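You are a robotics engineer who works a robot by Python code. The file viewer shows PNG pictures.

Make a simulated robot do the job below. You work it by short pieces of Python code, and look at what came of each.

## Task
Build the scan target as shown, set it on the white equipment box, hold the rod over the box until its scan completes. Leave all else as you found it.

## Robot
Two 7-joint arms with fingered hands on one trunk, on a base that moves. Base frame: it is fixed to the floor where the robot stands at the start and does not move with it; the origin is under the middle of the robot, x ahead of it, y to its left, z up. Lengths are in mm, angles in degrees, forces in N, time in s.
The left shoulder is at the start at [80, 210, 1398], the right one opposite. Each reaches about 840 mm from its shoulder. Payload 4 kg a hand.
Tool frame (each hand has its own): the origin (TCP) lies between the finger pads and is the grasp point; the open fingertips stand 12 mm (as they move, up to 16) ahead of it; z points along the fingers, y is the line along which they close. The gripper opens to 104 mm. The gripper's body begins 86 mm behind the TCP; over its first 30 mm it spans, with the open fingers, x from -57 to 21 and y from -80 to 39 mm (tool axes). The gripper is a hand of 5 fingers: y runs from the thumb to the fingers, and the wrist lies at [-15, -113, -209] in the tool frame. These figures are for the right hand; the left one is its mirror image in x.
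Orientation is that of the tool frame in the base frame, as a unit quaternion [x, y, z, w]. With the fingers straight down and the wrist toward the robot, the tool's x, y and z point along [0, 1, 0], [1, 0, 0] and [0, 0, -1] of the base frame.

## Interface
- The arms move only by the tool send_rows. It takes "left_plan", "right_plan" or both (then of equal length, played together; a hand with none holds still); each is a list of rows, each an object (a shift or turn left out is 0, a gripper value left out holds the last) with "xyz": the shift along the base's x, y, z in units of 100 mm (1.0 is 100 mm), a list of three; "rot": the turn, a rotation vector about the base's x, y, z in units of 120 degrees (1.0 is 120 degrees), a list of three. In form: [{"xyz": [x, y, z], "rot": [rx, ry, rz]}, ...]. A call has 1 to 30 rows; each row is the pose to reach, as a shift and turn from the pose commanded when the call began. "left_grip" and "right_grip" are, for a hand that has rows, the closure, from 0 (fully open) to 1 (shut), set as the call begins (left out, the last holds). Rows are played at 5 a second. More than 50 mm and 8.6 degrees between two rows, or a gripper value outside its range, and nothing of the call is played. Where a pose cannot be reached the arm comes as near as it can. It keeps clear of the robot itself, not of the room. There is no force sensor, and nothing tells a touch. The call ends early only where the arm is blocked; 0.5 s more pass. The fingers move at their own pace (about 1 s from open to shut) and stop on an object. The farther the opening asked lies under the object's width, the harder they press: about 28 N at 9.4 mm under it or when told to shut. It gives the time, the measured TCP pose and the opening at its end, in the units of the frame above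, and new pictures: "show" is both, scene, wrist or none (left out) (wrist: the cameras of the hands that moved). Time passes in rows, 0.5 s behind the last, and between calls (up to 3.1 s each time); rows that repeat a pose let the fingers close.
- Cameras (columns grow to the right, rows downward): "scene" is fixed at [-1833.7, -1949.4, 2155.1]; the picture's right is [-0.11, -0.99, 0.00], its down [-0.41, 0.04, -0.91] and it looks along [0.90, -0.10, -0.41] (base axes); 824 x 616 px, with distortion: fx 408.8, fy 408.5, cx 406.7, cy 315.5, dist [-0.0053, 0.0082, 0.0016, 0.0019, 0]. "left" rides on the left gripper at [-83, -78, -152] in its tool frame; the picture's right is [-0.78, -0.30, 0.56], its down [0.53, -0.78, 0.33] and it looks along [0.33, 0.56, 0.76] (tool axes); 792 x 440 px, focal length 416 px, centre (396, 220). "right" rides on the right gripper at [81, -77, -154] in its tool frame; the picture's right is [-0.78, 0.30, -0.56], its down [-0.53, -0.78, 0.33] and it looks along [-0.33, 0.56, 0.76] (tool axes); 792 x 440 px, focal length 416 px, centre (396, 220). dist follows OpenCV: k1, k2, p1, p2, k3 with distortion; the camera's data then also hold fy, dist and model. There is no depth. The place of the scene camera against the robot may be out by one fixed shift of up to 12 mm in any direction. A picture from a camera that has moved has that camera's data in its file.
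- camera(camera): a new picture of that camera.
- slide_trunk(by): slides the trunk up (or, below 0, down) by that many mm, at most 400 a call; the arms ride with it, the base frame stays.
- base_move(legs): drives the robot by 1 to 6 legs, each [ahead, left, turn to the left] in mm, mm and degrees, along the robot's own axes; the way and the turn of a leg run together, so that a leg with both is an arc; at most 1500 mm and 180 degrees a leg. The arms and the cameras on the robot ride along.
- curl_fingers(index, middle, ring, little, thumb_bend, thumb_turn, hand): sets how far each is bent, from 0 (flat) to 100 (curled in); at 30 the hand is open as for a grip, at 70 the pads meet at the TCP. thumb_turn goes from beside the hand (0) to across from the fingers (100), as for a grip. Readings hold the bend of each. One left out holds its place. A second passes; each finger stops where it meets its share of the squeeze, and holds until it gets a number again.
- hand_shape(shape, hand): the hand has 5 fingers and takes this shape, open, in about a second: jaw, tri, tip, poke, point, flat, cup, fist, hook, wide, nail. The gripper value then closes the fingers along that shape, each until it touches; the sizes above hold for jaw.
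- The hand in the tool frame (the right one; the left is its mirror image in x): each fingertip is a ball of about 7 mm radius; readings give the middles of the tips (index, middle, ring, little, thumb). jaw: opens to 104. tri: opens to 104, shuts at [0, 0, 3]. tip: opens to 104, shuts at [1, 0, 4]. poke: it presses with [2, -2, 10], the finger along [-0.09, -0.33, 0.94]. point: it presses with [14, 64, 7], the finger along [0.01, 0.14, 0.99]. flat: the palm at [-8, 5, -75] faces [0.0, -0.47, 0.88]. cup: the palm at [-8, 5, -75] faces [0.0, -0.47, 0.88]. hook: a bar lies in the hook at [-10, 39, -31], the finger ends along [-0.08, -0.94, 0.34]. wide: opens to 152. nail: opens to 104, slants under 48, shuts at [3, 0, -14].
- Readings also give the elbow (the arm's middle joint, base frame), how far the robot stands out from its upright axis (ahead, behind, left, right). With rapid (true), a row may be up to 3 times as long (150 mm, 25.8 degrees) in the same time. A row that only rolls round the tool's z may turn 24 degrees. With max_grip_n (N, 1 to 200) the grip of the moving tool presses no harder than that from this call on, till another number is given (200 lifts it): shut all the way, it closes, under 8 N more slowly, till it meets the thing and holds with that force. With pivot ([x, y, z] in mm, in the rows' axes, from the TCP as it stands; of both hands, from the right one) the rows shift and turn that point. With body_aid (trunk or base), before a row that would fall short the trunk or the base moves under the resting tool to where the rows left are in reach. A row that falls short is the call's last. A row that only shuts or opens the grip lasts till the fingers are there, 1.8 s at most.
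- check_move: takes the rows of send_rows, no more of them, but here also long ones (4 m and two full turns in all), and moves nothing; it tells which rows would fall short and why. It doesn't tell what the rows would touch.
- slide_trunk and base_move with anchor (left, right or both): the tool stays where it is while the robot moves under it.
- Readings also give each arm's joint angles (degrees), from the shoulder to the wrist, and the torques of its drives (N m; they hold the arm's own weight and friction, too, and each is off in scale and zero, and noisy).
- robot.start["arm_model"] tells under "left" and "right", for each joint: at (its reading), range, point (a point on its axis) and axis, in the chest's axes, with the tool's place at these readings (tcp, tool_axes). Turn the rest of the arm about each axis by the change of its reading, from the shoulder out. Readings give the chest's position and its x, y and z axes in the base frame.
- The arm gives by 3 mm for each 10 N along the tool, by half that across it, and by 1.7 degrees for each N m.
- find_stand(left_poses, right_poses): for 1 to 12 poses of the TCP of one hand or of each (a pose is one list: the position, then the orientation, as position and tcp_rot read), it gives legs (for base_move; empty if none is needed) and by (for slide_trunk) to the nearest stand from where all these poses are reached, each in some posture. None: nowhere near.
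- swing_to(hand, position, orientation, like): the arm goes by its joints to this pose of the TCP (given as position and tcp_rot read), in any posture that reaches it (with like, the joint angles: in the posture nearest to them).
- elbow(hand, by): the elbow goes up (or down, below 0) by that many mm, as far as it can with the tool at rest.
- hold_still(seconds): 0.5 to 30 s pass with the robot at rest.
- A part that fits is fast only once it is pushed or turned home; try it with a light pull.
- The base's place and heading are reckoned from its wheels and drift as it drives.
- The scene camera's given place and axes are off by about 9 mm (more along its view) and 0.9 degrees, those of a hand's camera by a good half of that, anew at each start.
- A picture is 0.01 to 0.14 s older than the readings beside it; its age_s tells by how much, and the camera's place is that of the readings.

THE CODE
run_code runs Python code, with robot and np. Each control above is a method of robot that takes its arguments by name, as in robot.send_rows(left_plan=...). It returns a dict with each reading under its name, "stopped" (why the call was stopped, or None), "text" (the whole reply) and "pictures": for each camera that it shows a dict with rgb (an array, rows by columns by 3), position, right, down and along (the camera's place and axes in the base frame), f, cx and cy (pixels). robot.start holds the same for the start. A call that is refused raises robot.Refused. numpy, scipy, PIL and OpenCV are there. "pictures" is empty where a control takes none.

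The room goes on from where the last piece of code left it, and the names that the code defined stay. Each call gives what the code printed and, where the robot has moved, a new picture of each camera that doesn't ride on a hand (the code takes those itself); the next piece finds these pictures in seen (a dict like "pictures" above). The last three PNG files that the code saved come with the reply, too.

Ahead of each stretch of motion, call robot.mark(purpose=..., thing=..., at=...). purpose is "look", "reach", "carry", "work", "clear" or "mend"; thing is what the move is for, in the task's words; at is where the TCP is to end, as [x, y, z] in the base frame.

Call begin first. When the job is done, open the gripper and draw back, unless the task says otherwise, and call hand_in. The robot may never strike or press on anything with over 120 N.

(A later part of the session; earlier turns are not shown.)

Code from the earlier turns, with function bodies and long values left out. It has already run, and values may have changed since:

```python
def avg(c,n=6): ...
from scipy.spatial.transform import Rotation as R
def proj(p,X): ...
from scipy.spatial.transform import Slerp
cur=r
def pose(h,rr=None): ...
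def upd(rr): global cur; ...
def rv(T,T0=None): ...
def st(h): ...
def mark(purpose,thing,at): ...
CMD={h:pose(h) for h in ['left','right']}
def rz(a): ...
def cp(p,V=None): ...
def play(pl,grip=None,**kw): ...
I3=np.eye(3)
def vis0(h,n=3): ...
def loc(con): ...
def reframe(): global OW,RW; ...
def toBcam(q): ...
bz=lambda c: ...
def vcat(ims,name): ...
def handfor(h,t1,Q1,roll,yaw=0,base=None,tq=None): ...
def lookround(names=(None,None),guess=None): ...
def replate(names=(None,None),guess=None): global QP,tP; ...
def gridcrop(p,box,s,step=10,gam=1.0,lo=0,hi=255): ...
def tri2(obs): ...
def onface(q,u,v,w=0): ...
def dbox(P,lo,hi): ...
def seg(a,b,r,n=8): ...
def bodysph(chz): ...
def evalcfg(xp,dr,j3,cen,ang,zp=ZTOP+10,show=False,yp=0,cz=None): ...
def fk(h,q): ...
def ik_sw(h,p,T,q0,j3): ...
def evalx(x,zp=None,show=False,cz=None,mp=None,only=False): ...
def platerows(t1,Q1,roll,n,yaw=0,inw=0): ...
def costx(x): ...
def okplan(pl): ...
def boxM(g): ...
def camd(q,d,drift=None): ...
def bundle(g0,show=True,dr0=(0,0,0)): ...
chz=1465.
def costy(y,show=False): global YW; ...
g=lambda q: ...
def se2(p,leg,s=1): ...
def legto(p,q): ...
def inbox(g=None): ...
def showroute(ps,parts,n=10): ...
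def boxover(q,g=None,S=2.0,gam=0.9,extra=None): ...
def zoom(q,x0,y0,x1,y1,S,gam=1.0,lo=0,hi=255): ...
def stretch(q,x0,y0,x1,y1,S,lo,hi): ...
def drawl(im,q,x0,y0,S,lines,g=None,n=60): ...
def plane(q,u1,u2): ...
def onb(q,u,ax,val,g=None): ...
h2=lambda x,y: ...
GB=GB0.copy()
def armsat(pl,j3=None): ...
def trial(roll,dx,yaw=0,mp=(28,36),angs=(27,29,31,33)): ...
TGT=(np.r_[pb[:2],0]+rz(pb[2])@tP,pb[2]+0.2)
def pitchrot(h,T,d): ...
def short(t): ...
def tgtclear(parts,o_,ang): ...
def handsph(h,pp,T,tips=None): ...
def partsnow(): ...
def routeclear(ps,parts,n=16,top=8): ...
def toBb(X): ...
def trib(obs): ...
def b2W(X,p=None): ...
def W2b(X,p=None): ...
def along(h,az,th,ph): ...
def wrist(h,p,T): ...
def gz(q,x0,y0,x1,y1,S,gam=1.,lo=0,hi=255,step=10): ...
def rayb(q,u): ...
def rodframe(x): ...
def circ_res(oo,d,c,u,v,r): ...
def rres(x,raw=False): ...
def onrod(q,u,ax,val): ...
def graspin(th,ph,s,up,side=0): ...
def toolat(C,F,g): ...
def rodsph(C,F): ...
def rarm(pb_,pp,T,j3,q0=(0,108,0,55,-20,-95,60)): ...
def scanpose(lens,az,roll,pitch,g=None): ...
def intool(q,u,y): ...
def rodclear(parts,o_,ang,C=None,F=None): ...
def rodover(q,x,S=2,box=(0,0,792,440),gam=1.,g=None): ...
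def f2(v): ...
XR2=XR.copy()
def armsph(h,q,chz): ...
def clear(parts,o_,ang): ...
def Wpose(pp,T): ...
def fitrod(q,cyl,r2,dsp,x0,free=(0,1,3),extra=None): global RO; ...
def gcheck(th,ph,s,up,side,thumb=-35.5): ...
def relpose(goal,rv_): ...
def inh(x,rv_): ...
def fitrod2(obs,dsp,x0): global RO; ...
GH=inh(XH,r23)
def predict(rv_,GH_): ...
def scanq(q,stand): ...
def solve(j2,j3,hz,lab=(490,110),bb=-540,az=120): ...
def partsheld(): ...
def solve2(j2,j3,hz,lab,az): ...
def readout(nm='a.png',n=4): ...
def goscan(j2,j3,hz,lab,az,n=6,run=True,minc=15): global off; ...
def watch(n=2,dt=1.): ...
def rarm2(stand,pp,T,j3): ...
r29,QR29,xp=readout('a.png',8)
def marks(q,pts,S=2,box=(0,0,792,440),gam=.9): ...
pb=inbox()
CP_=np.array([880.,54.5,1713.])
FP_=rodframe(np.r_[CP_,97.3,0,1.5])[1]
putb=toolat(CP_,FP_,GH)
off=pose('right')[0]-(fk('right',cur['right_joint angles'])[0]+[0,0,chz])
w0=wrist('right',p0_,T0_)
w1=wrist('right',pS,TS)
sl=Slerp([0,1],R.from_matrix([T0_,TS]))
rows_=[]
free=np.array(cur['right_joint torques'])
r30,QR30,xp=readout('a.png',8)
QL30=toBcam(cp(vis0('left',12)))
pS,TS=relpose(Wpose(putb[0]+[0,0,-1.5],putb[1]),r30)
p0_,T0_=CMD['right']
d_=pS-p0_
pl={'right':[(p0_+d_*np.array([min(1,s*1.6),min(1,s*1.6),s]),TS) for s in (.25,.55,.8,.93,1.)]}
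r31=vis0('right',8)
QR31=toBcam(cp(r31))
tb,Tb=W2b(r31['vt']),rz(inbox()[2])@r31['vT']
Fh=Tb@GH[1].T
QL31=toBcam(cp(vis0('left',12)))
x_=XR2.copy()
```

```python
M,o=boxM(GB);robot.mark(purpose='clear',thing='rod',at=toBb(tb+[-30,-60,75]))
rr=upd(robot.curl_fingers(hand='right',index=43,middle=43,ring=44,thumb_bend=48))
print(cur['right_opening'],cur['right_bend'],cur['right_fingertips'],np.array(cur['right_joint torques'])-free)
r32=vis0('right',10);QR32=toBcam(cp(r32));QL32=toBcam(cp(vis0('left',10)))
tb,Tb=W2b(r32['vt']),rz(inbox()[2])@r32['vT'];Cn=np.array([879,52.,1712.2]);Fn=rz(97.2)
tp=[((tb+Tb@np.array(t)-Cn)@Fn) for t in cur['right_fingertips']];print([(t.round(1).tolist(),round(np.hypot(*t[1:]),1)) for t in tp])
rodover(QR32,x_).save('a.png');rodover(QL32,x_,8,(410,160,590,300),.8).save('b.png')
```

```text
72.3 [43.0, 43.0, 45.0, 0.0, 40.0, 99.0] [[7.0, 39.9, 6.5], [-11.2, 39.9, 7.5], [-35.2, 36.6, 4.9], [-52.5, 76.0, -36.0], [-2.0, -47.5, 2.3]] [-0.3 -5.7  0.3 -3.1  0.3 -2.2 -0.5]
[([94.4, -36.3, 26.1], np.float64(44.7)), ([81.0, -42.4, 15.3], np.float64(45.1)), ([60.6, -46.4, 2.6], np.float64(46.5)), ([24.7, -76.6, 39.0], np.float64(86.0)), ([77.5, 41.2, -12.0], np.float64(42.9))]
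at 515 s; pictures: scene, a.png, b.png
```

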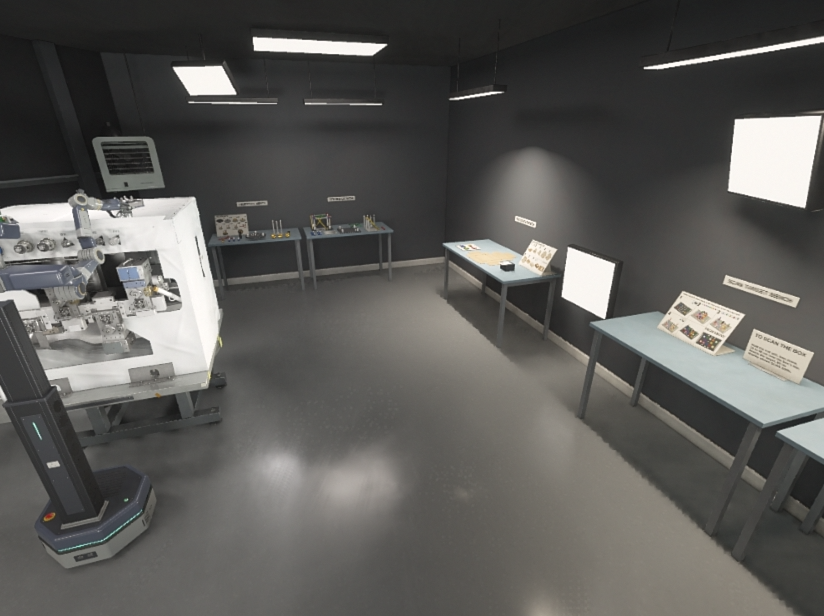

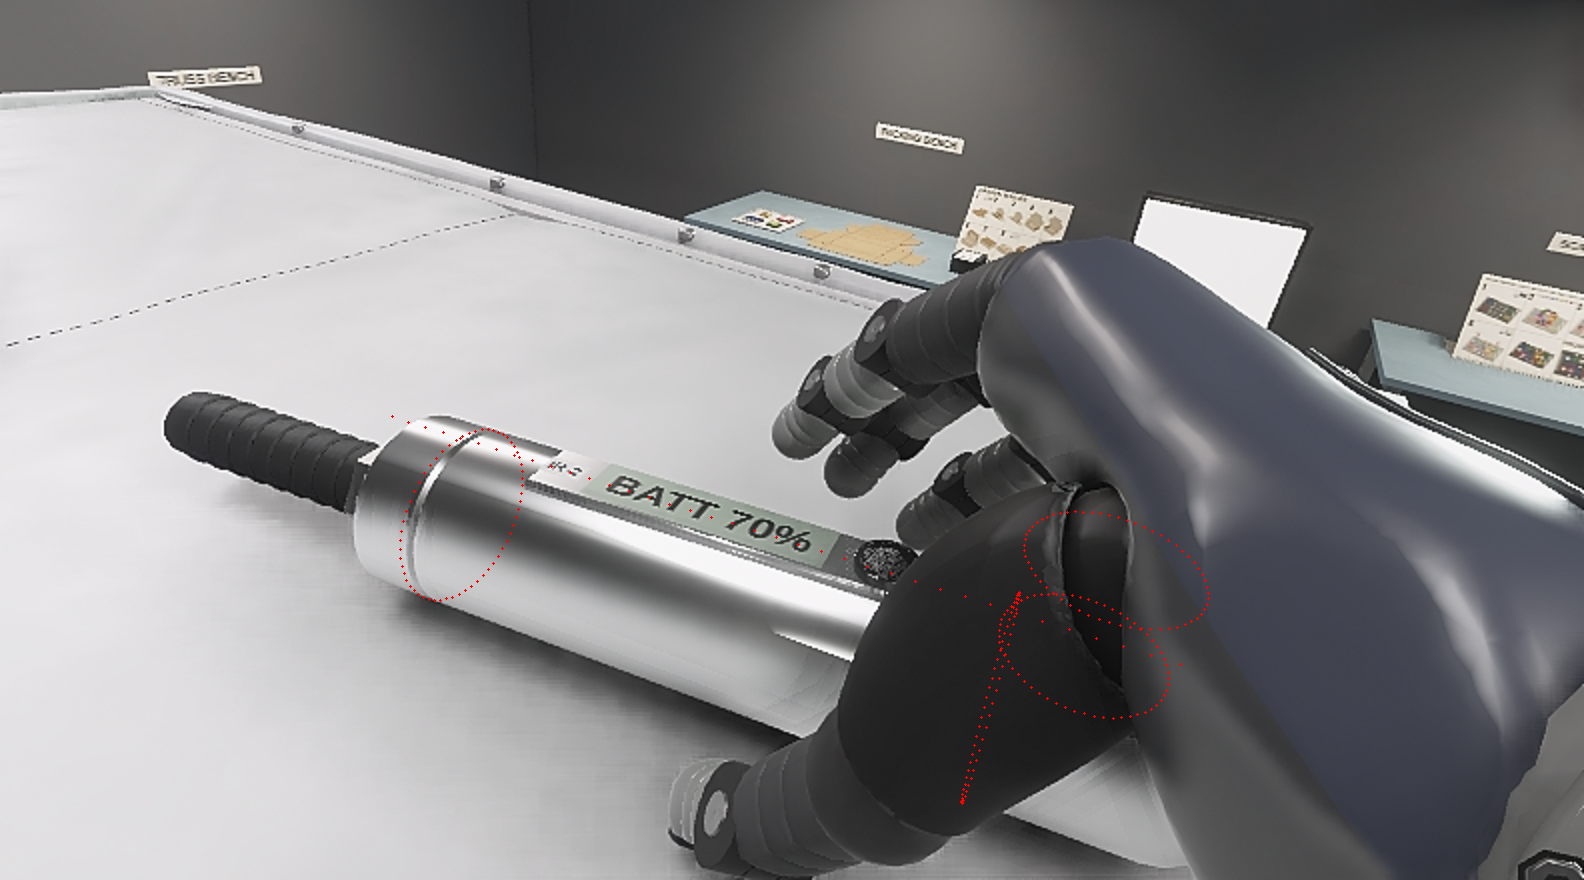

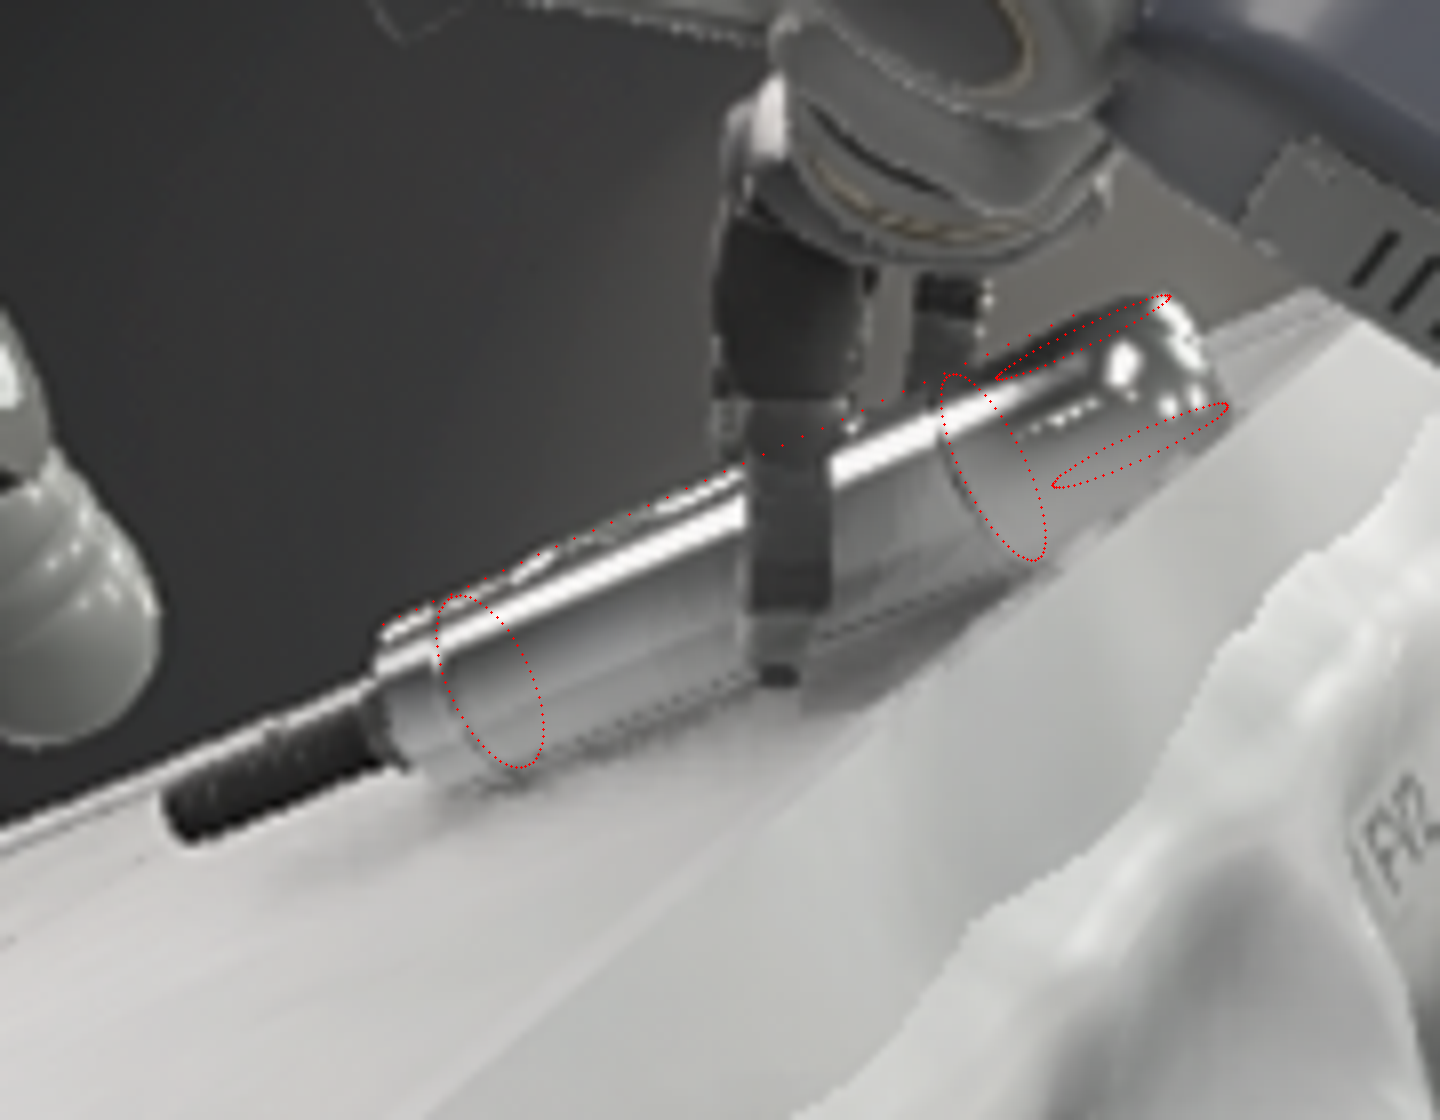

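```python
pb=inbox();p0_,T0_=CMD['right'];Fw=rz(97.2-pb[2]);w0=wrist('right',p0_,T0_);rows_=[]
off=pose('right')[0]-(fk('right',cur['right_joint angles'])[0]+[0,0,chz])
for dw,dpitch in [((-1,3,6),0),((-4,7,13),1.5),((-12,9,19),4.5),((-26,9,25),8),((-44,8,31),11),((-60,6,35),13),((-68,5,37),14)]:
    T=R.from_rotvec(-np.radians(dpitch)*Fw[:,1]).as_matrix()@T0_;w=w0+Fw@np.array(dw,float);pp=w-wrist('right',np.zeros(3),T);rows_.append((pp,T))
    tbk=tb+W2b(pp)-W2b(p0_);Tbk=rz(pb[2])@T@T0_.T@rz(pb[2]).T@Tb
    tp=[((tbk+Tbk@np.array(t)-Cn)@Fn) for t in cur['right_fingertips'][:4]+[[0,-36,3]]]
    q,e,m=ik_sw('right',pp-off-[0,0,chz],T,cur['right_joint angles'],-10);c=scanq(q,np.r_[pb[:2]+(rz(pb[2])@off)[:2]+[0,5],pb[2]])[3];c={k:v for k,v in c.items() if k[:3] not in('rod','rfi')}
    print(q[:4].round(),[(round(t[0]),round(t[2]),round(np.hypot(*t[1:]))) for t in tp],[(k,round(v)) for k,v in sorted(c.items(),key=lambda a:a[1])[:3]])
pl={'right':rows_,'left':[CMD['left']]*len(rows_)};okplan(pl)
mark('clear','rod',rows_[-1][0]);rr=play(pl,grip={'left':0.1});st('right');print(cur['right_bend'],cur['left_opening'])
r33=vis0('right',10);QR33=toBcam(cp(r33));QL33=toBcam(cp(vis0('left',10)))
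rodover(QR33,x_).save('a.png');rodover(QL33,x_).save('b.png')
```

```text
[  4. 110. -10.  41.] [(93, 32, 46), (80, 21, 45), (60, 9, 44), (24, 45, 86), (79, -1, 34)] [('rhand/box', 15), ('rfore/lip', 26), ('rhand/lip', 30)]
[  4. 111. -10.  40.] [(92, 43, 52), (79, 32, 48), (59, 19, 44), (22, 55, 88), (79, 10, 40)] [('rhand/box', 26), ('rfore/lip', 32), ('rhand/lip', 36)]
[  4. 112. -10.  41.] [(88, 58, 64), (76, 47, 57), (56, 32, 49), (18, 66, 94), (77, 25, 47)] [('relbow/FV1', 36), ('rfore/lip', 40), ('rhand/box', 40)]
[  5. 112. -10.  44.] [(78, 75, 80), (66, 62, 71), (48, 47, 60), (7, 78, 103), (69, 41, 57)] [('relbow/FV1', 35), ('rhand/lip', 50), ('rfore/lip', 50)]
[  6. 112. -10.  48.] [(63, 90, 94), (52, 77, 84), (34, 61, 72), (-8, 90, 113), (56, 55, 68)] [('relbow/FV1', 33), ('rfore/FV1', 50), ('relbow/FV2', 54)]
[  7. 112. -10.  51.] [(49, 100, 105), (38, 87, 94), (21, 70, 81), (-22, 97, 120), (42, 65, 75)] [('relbow/FV1', 31), ('rfore/FV1', 48), ('rupper/FV1', 52)]
[  8. 112. -10.  52.] [(41, 106, 110), (31, 92, 99), (14, 75, 85), (-29, 101, 124), (36, 70, 79)] [('relbow/FV1', 30), ('rfore/FV1', 47), ('rupper/FV1', 50)]
right tcp [ 626.  -328.5 1796.7] rot [ 24.9 -54.2 -63.6] open 77.9 q [3.3, 112.0, -6.2, 52.9, -34.1, -91.8, 60.4] t 517.9
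[43.0, 43.0, 44.0, 0.0, 38.0, 100.0] 91.2
at 518 s; pictures: scene, a.png, b.png
```

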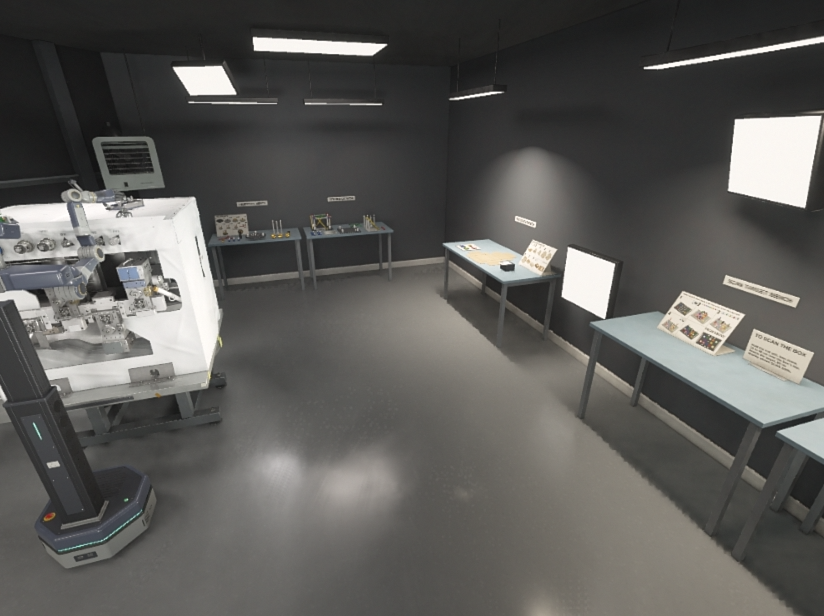

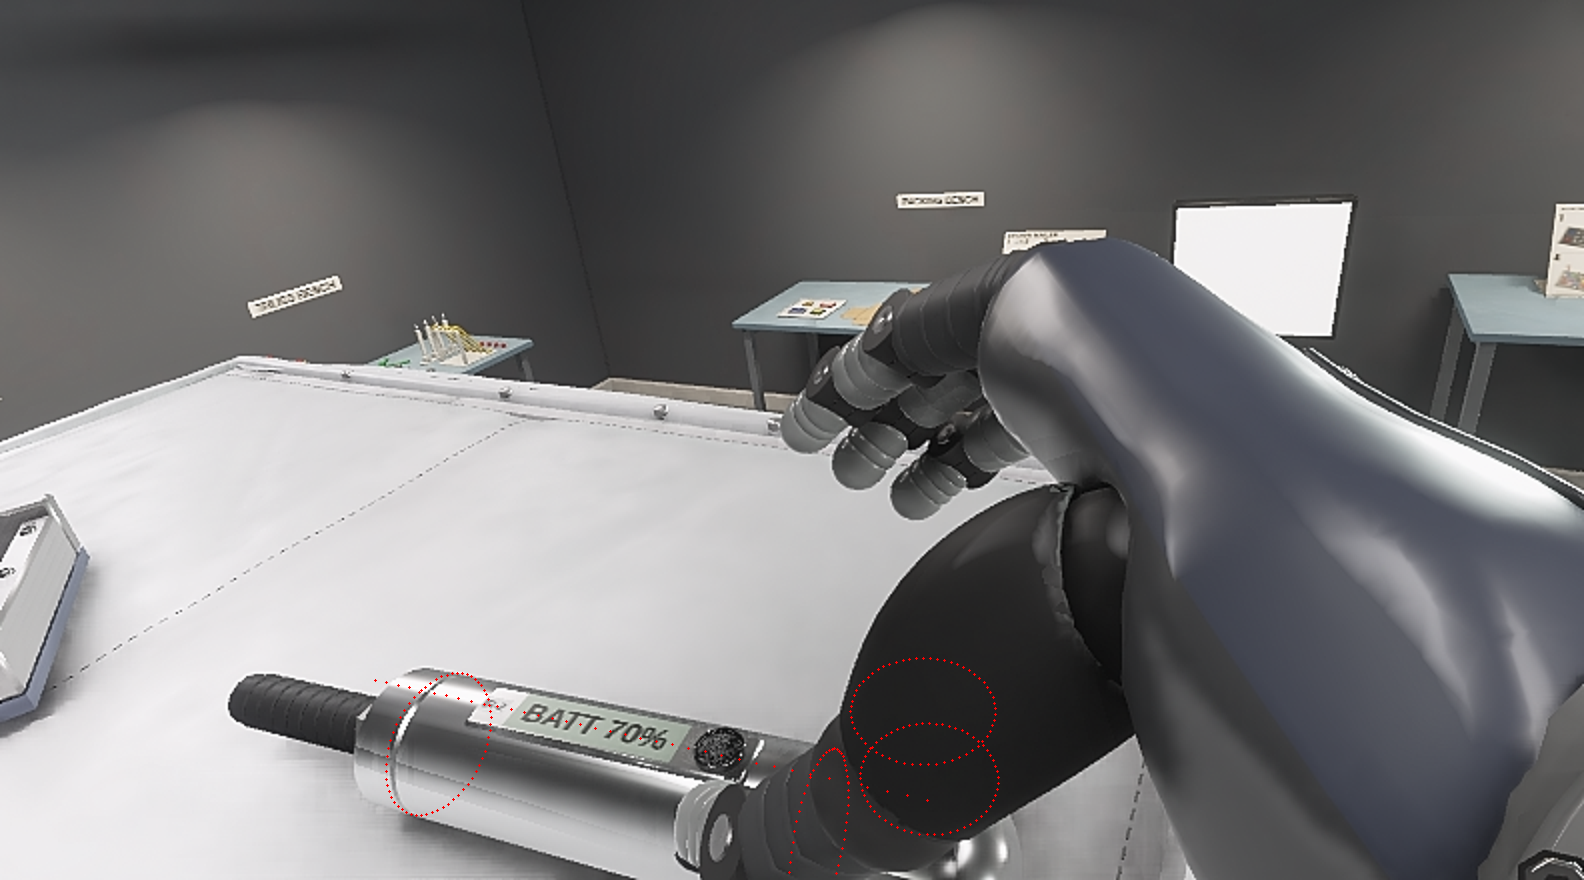

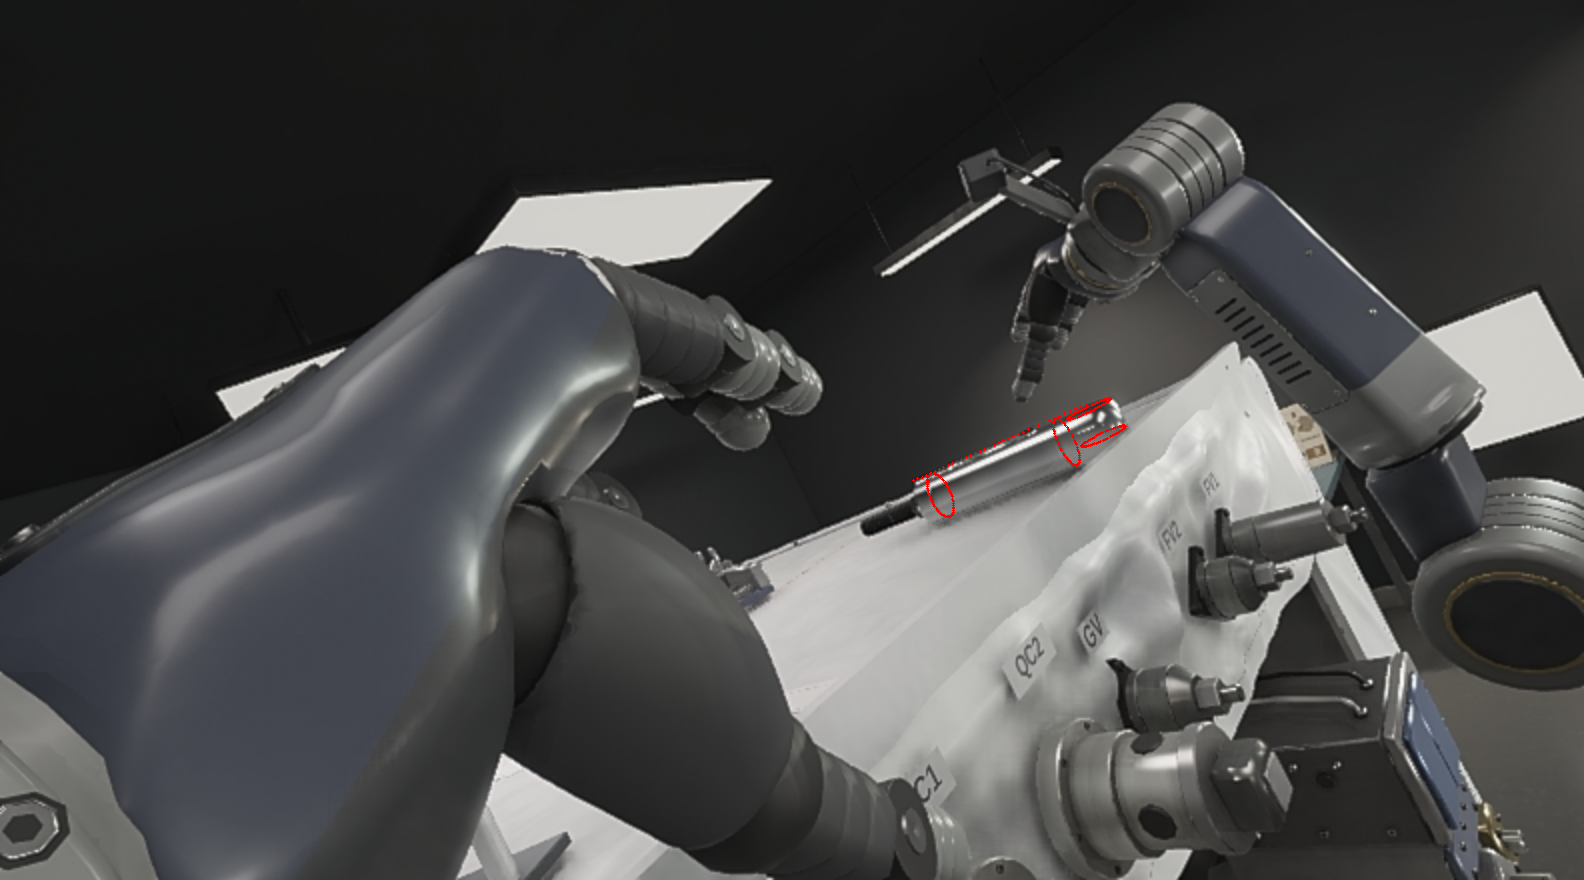

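```python
parts=partsnow();pb=inbox();end=(470,-900,124.)
rc=routeclear([pb,end],parts,30,6);print(rc,legto(pb,end))
rr_=[min(rodclear(parts,r[:2],r[2],Cn,Fn).values()) for r in [se2(pb,legto(pb,end),s) for s in np.linspace(0,1,30)]];print(np.round(rr_[:8]))
assert rc[0][1]>20 and min(rr_)>15
M,o=boxM(GB);robot.mark(purpose='clear',thing='rod',at=toBb(W2b(pose('right')[0],end)))
rr=upd(robot.base_move(legs=[legto(pb,end)]));reframe();print(rr['stopped'],inbox())
QL34=toBcam(cp(vis0('left',20)));u=np.ravel(proj(QL34,o+M@(TGT[0]+[0,0,40])));print(u)
zoom(QL34,0,0,792,440,2).save('a.png');x0,y0=int(u[0]-90),int(u[1]-60);zoom(QL34,x0,y0,x0+180,y0+120,8,.85).save('b.png')
S4=avg('scene',12);zoom(S4,0,170,220,260,7).save('c.png')
```

```text
[('relbow/FV1', 46), ('rfing/lip', 50), ('lelbow/k1', 64), ('rfore/FV1', 66), ('relbow/instr2', 66), ('relbow/FV2', 68)] [-341.2920760913178, 160.0099073358481, 35.599999999999994]
[44. 54. 51. 52. 56. 65. 76. 87.]
None [ 466.3 -906.7  123.6]
[383.1 268.1]
at 521 s; pictures: scene, a.png, b.png, c.png
```

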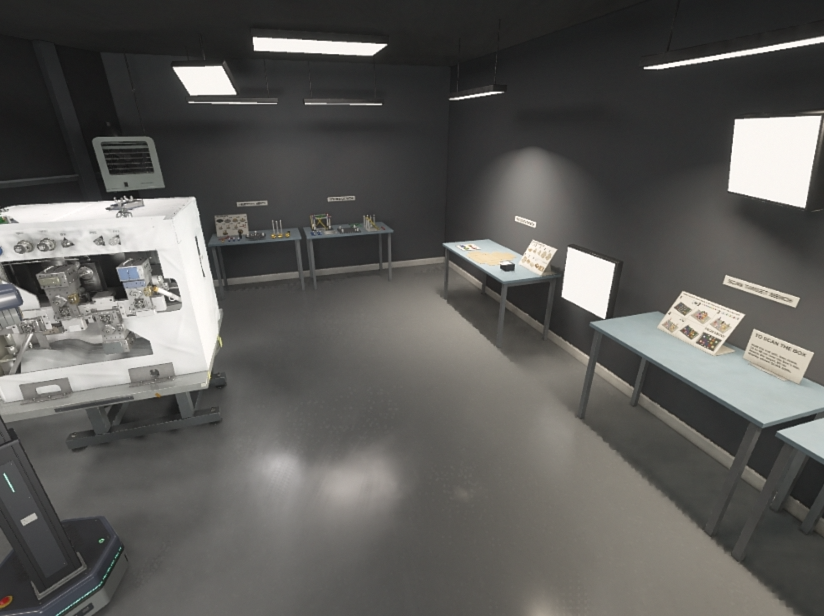

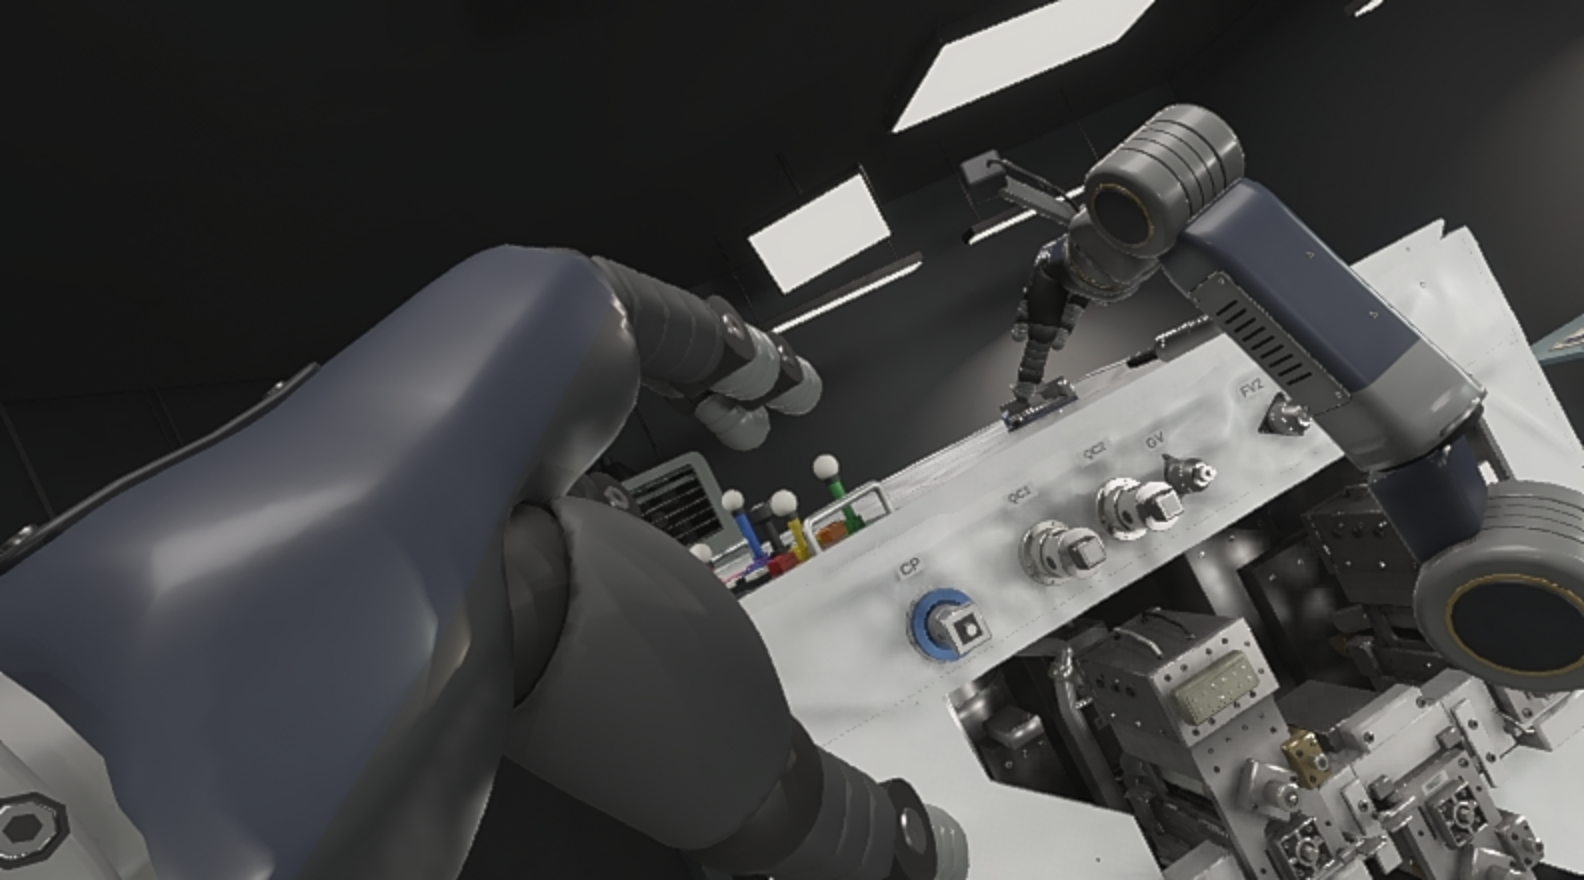

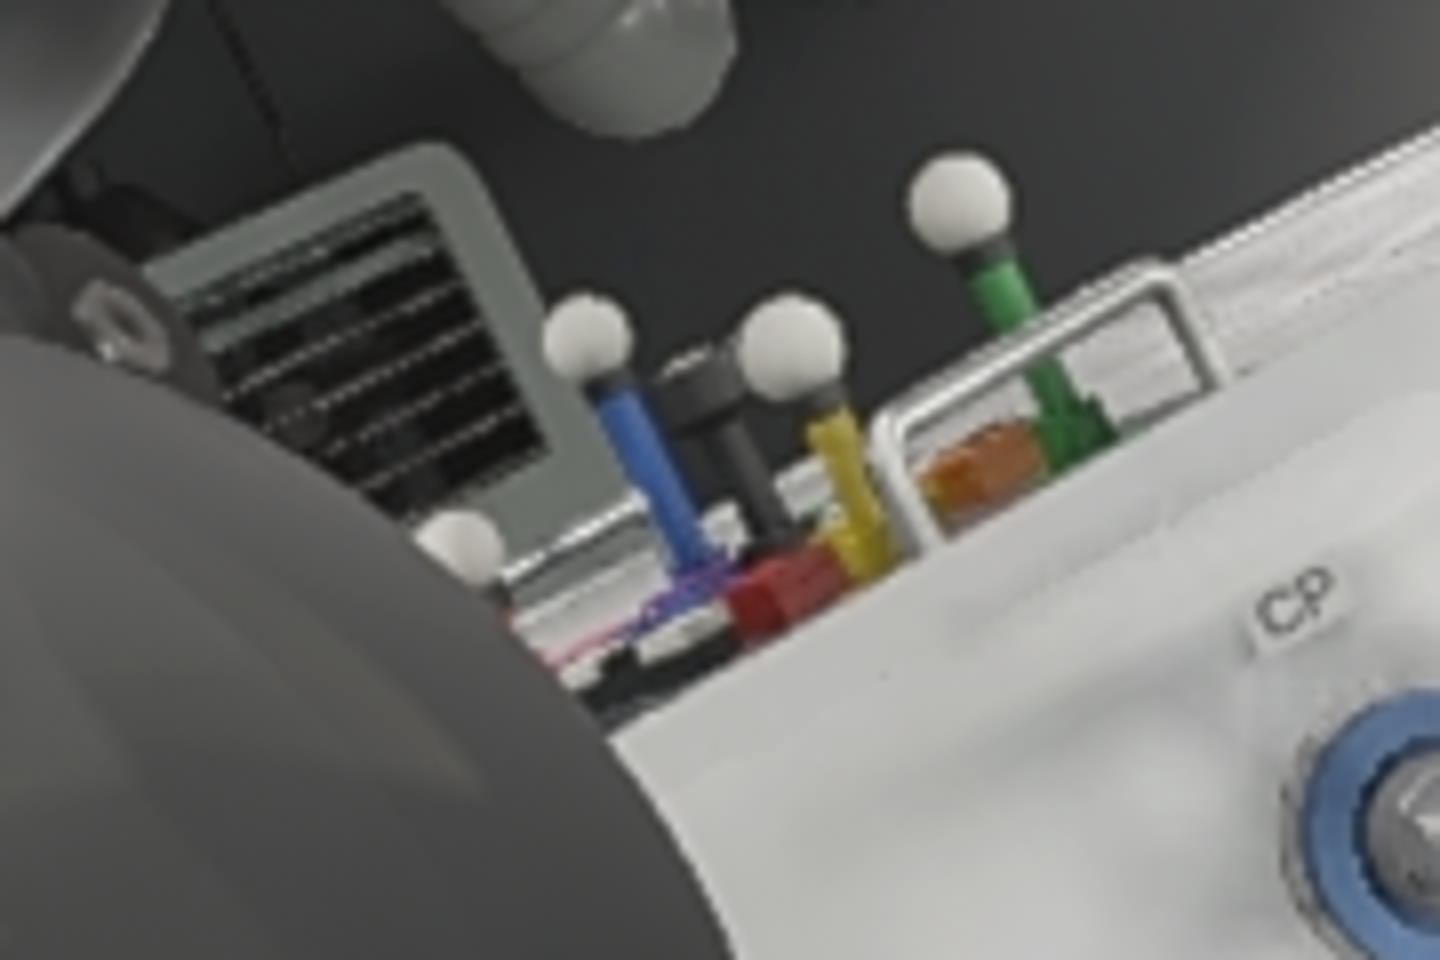

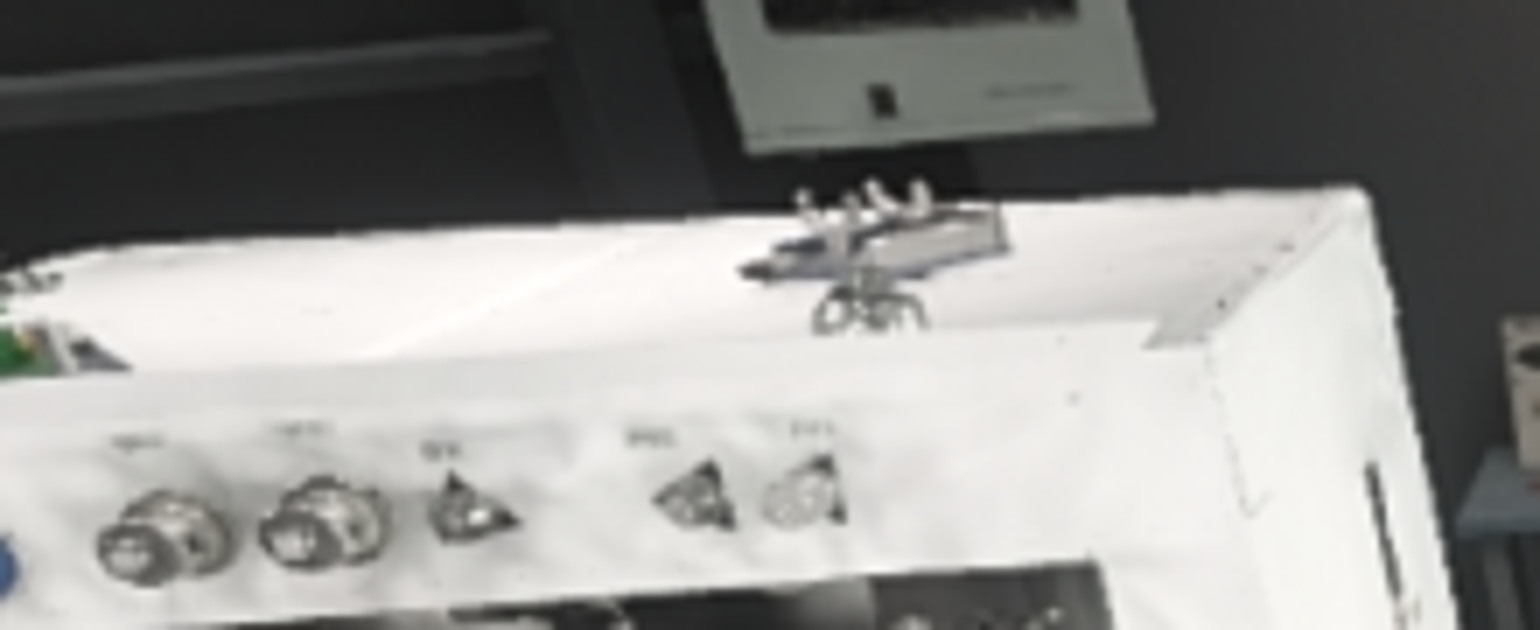

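Request:
hand_in()

```text
Handed in.
```

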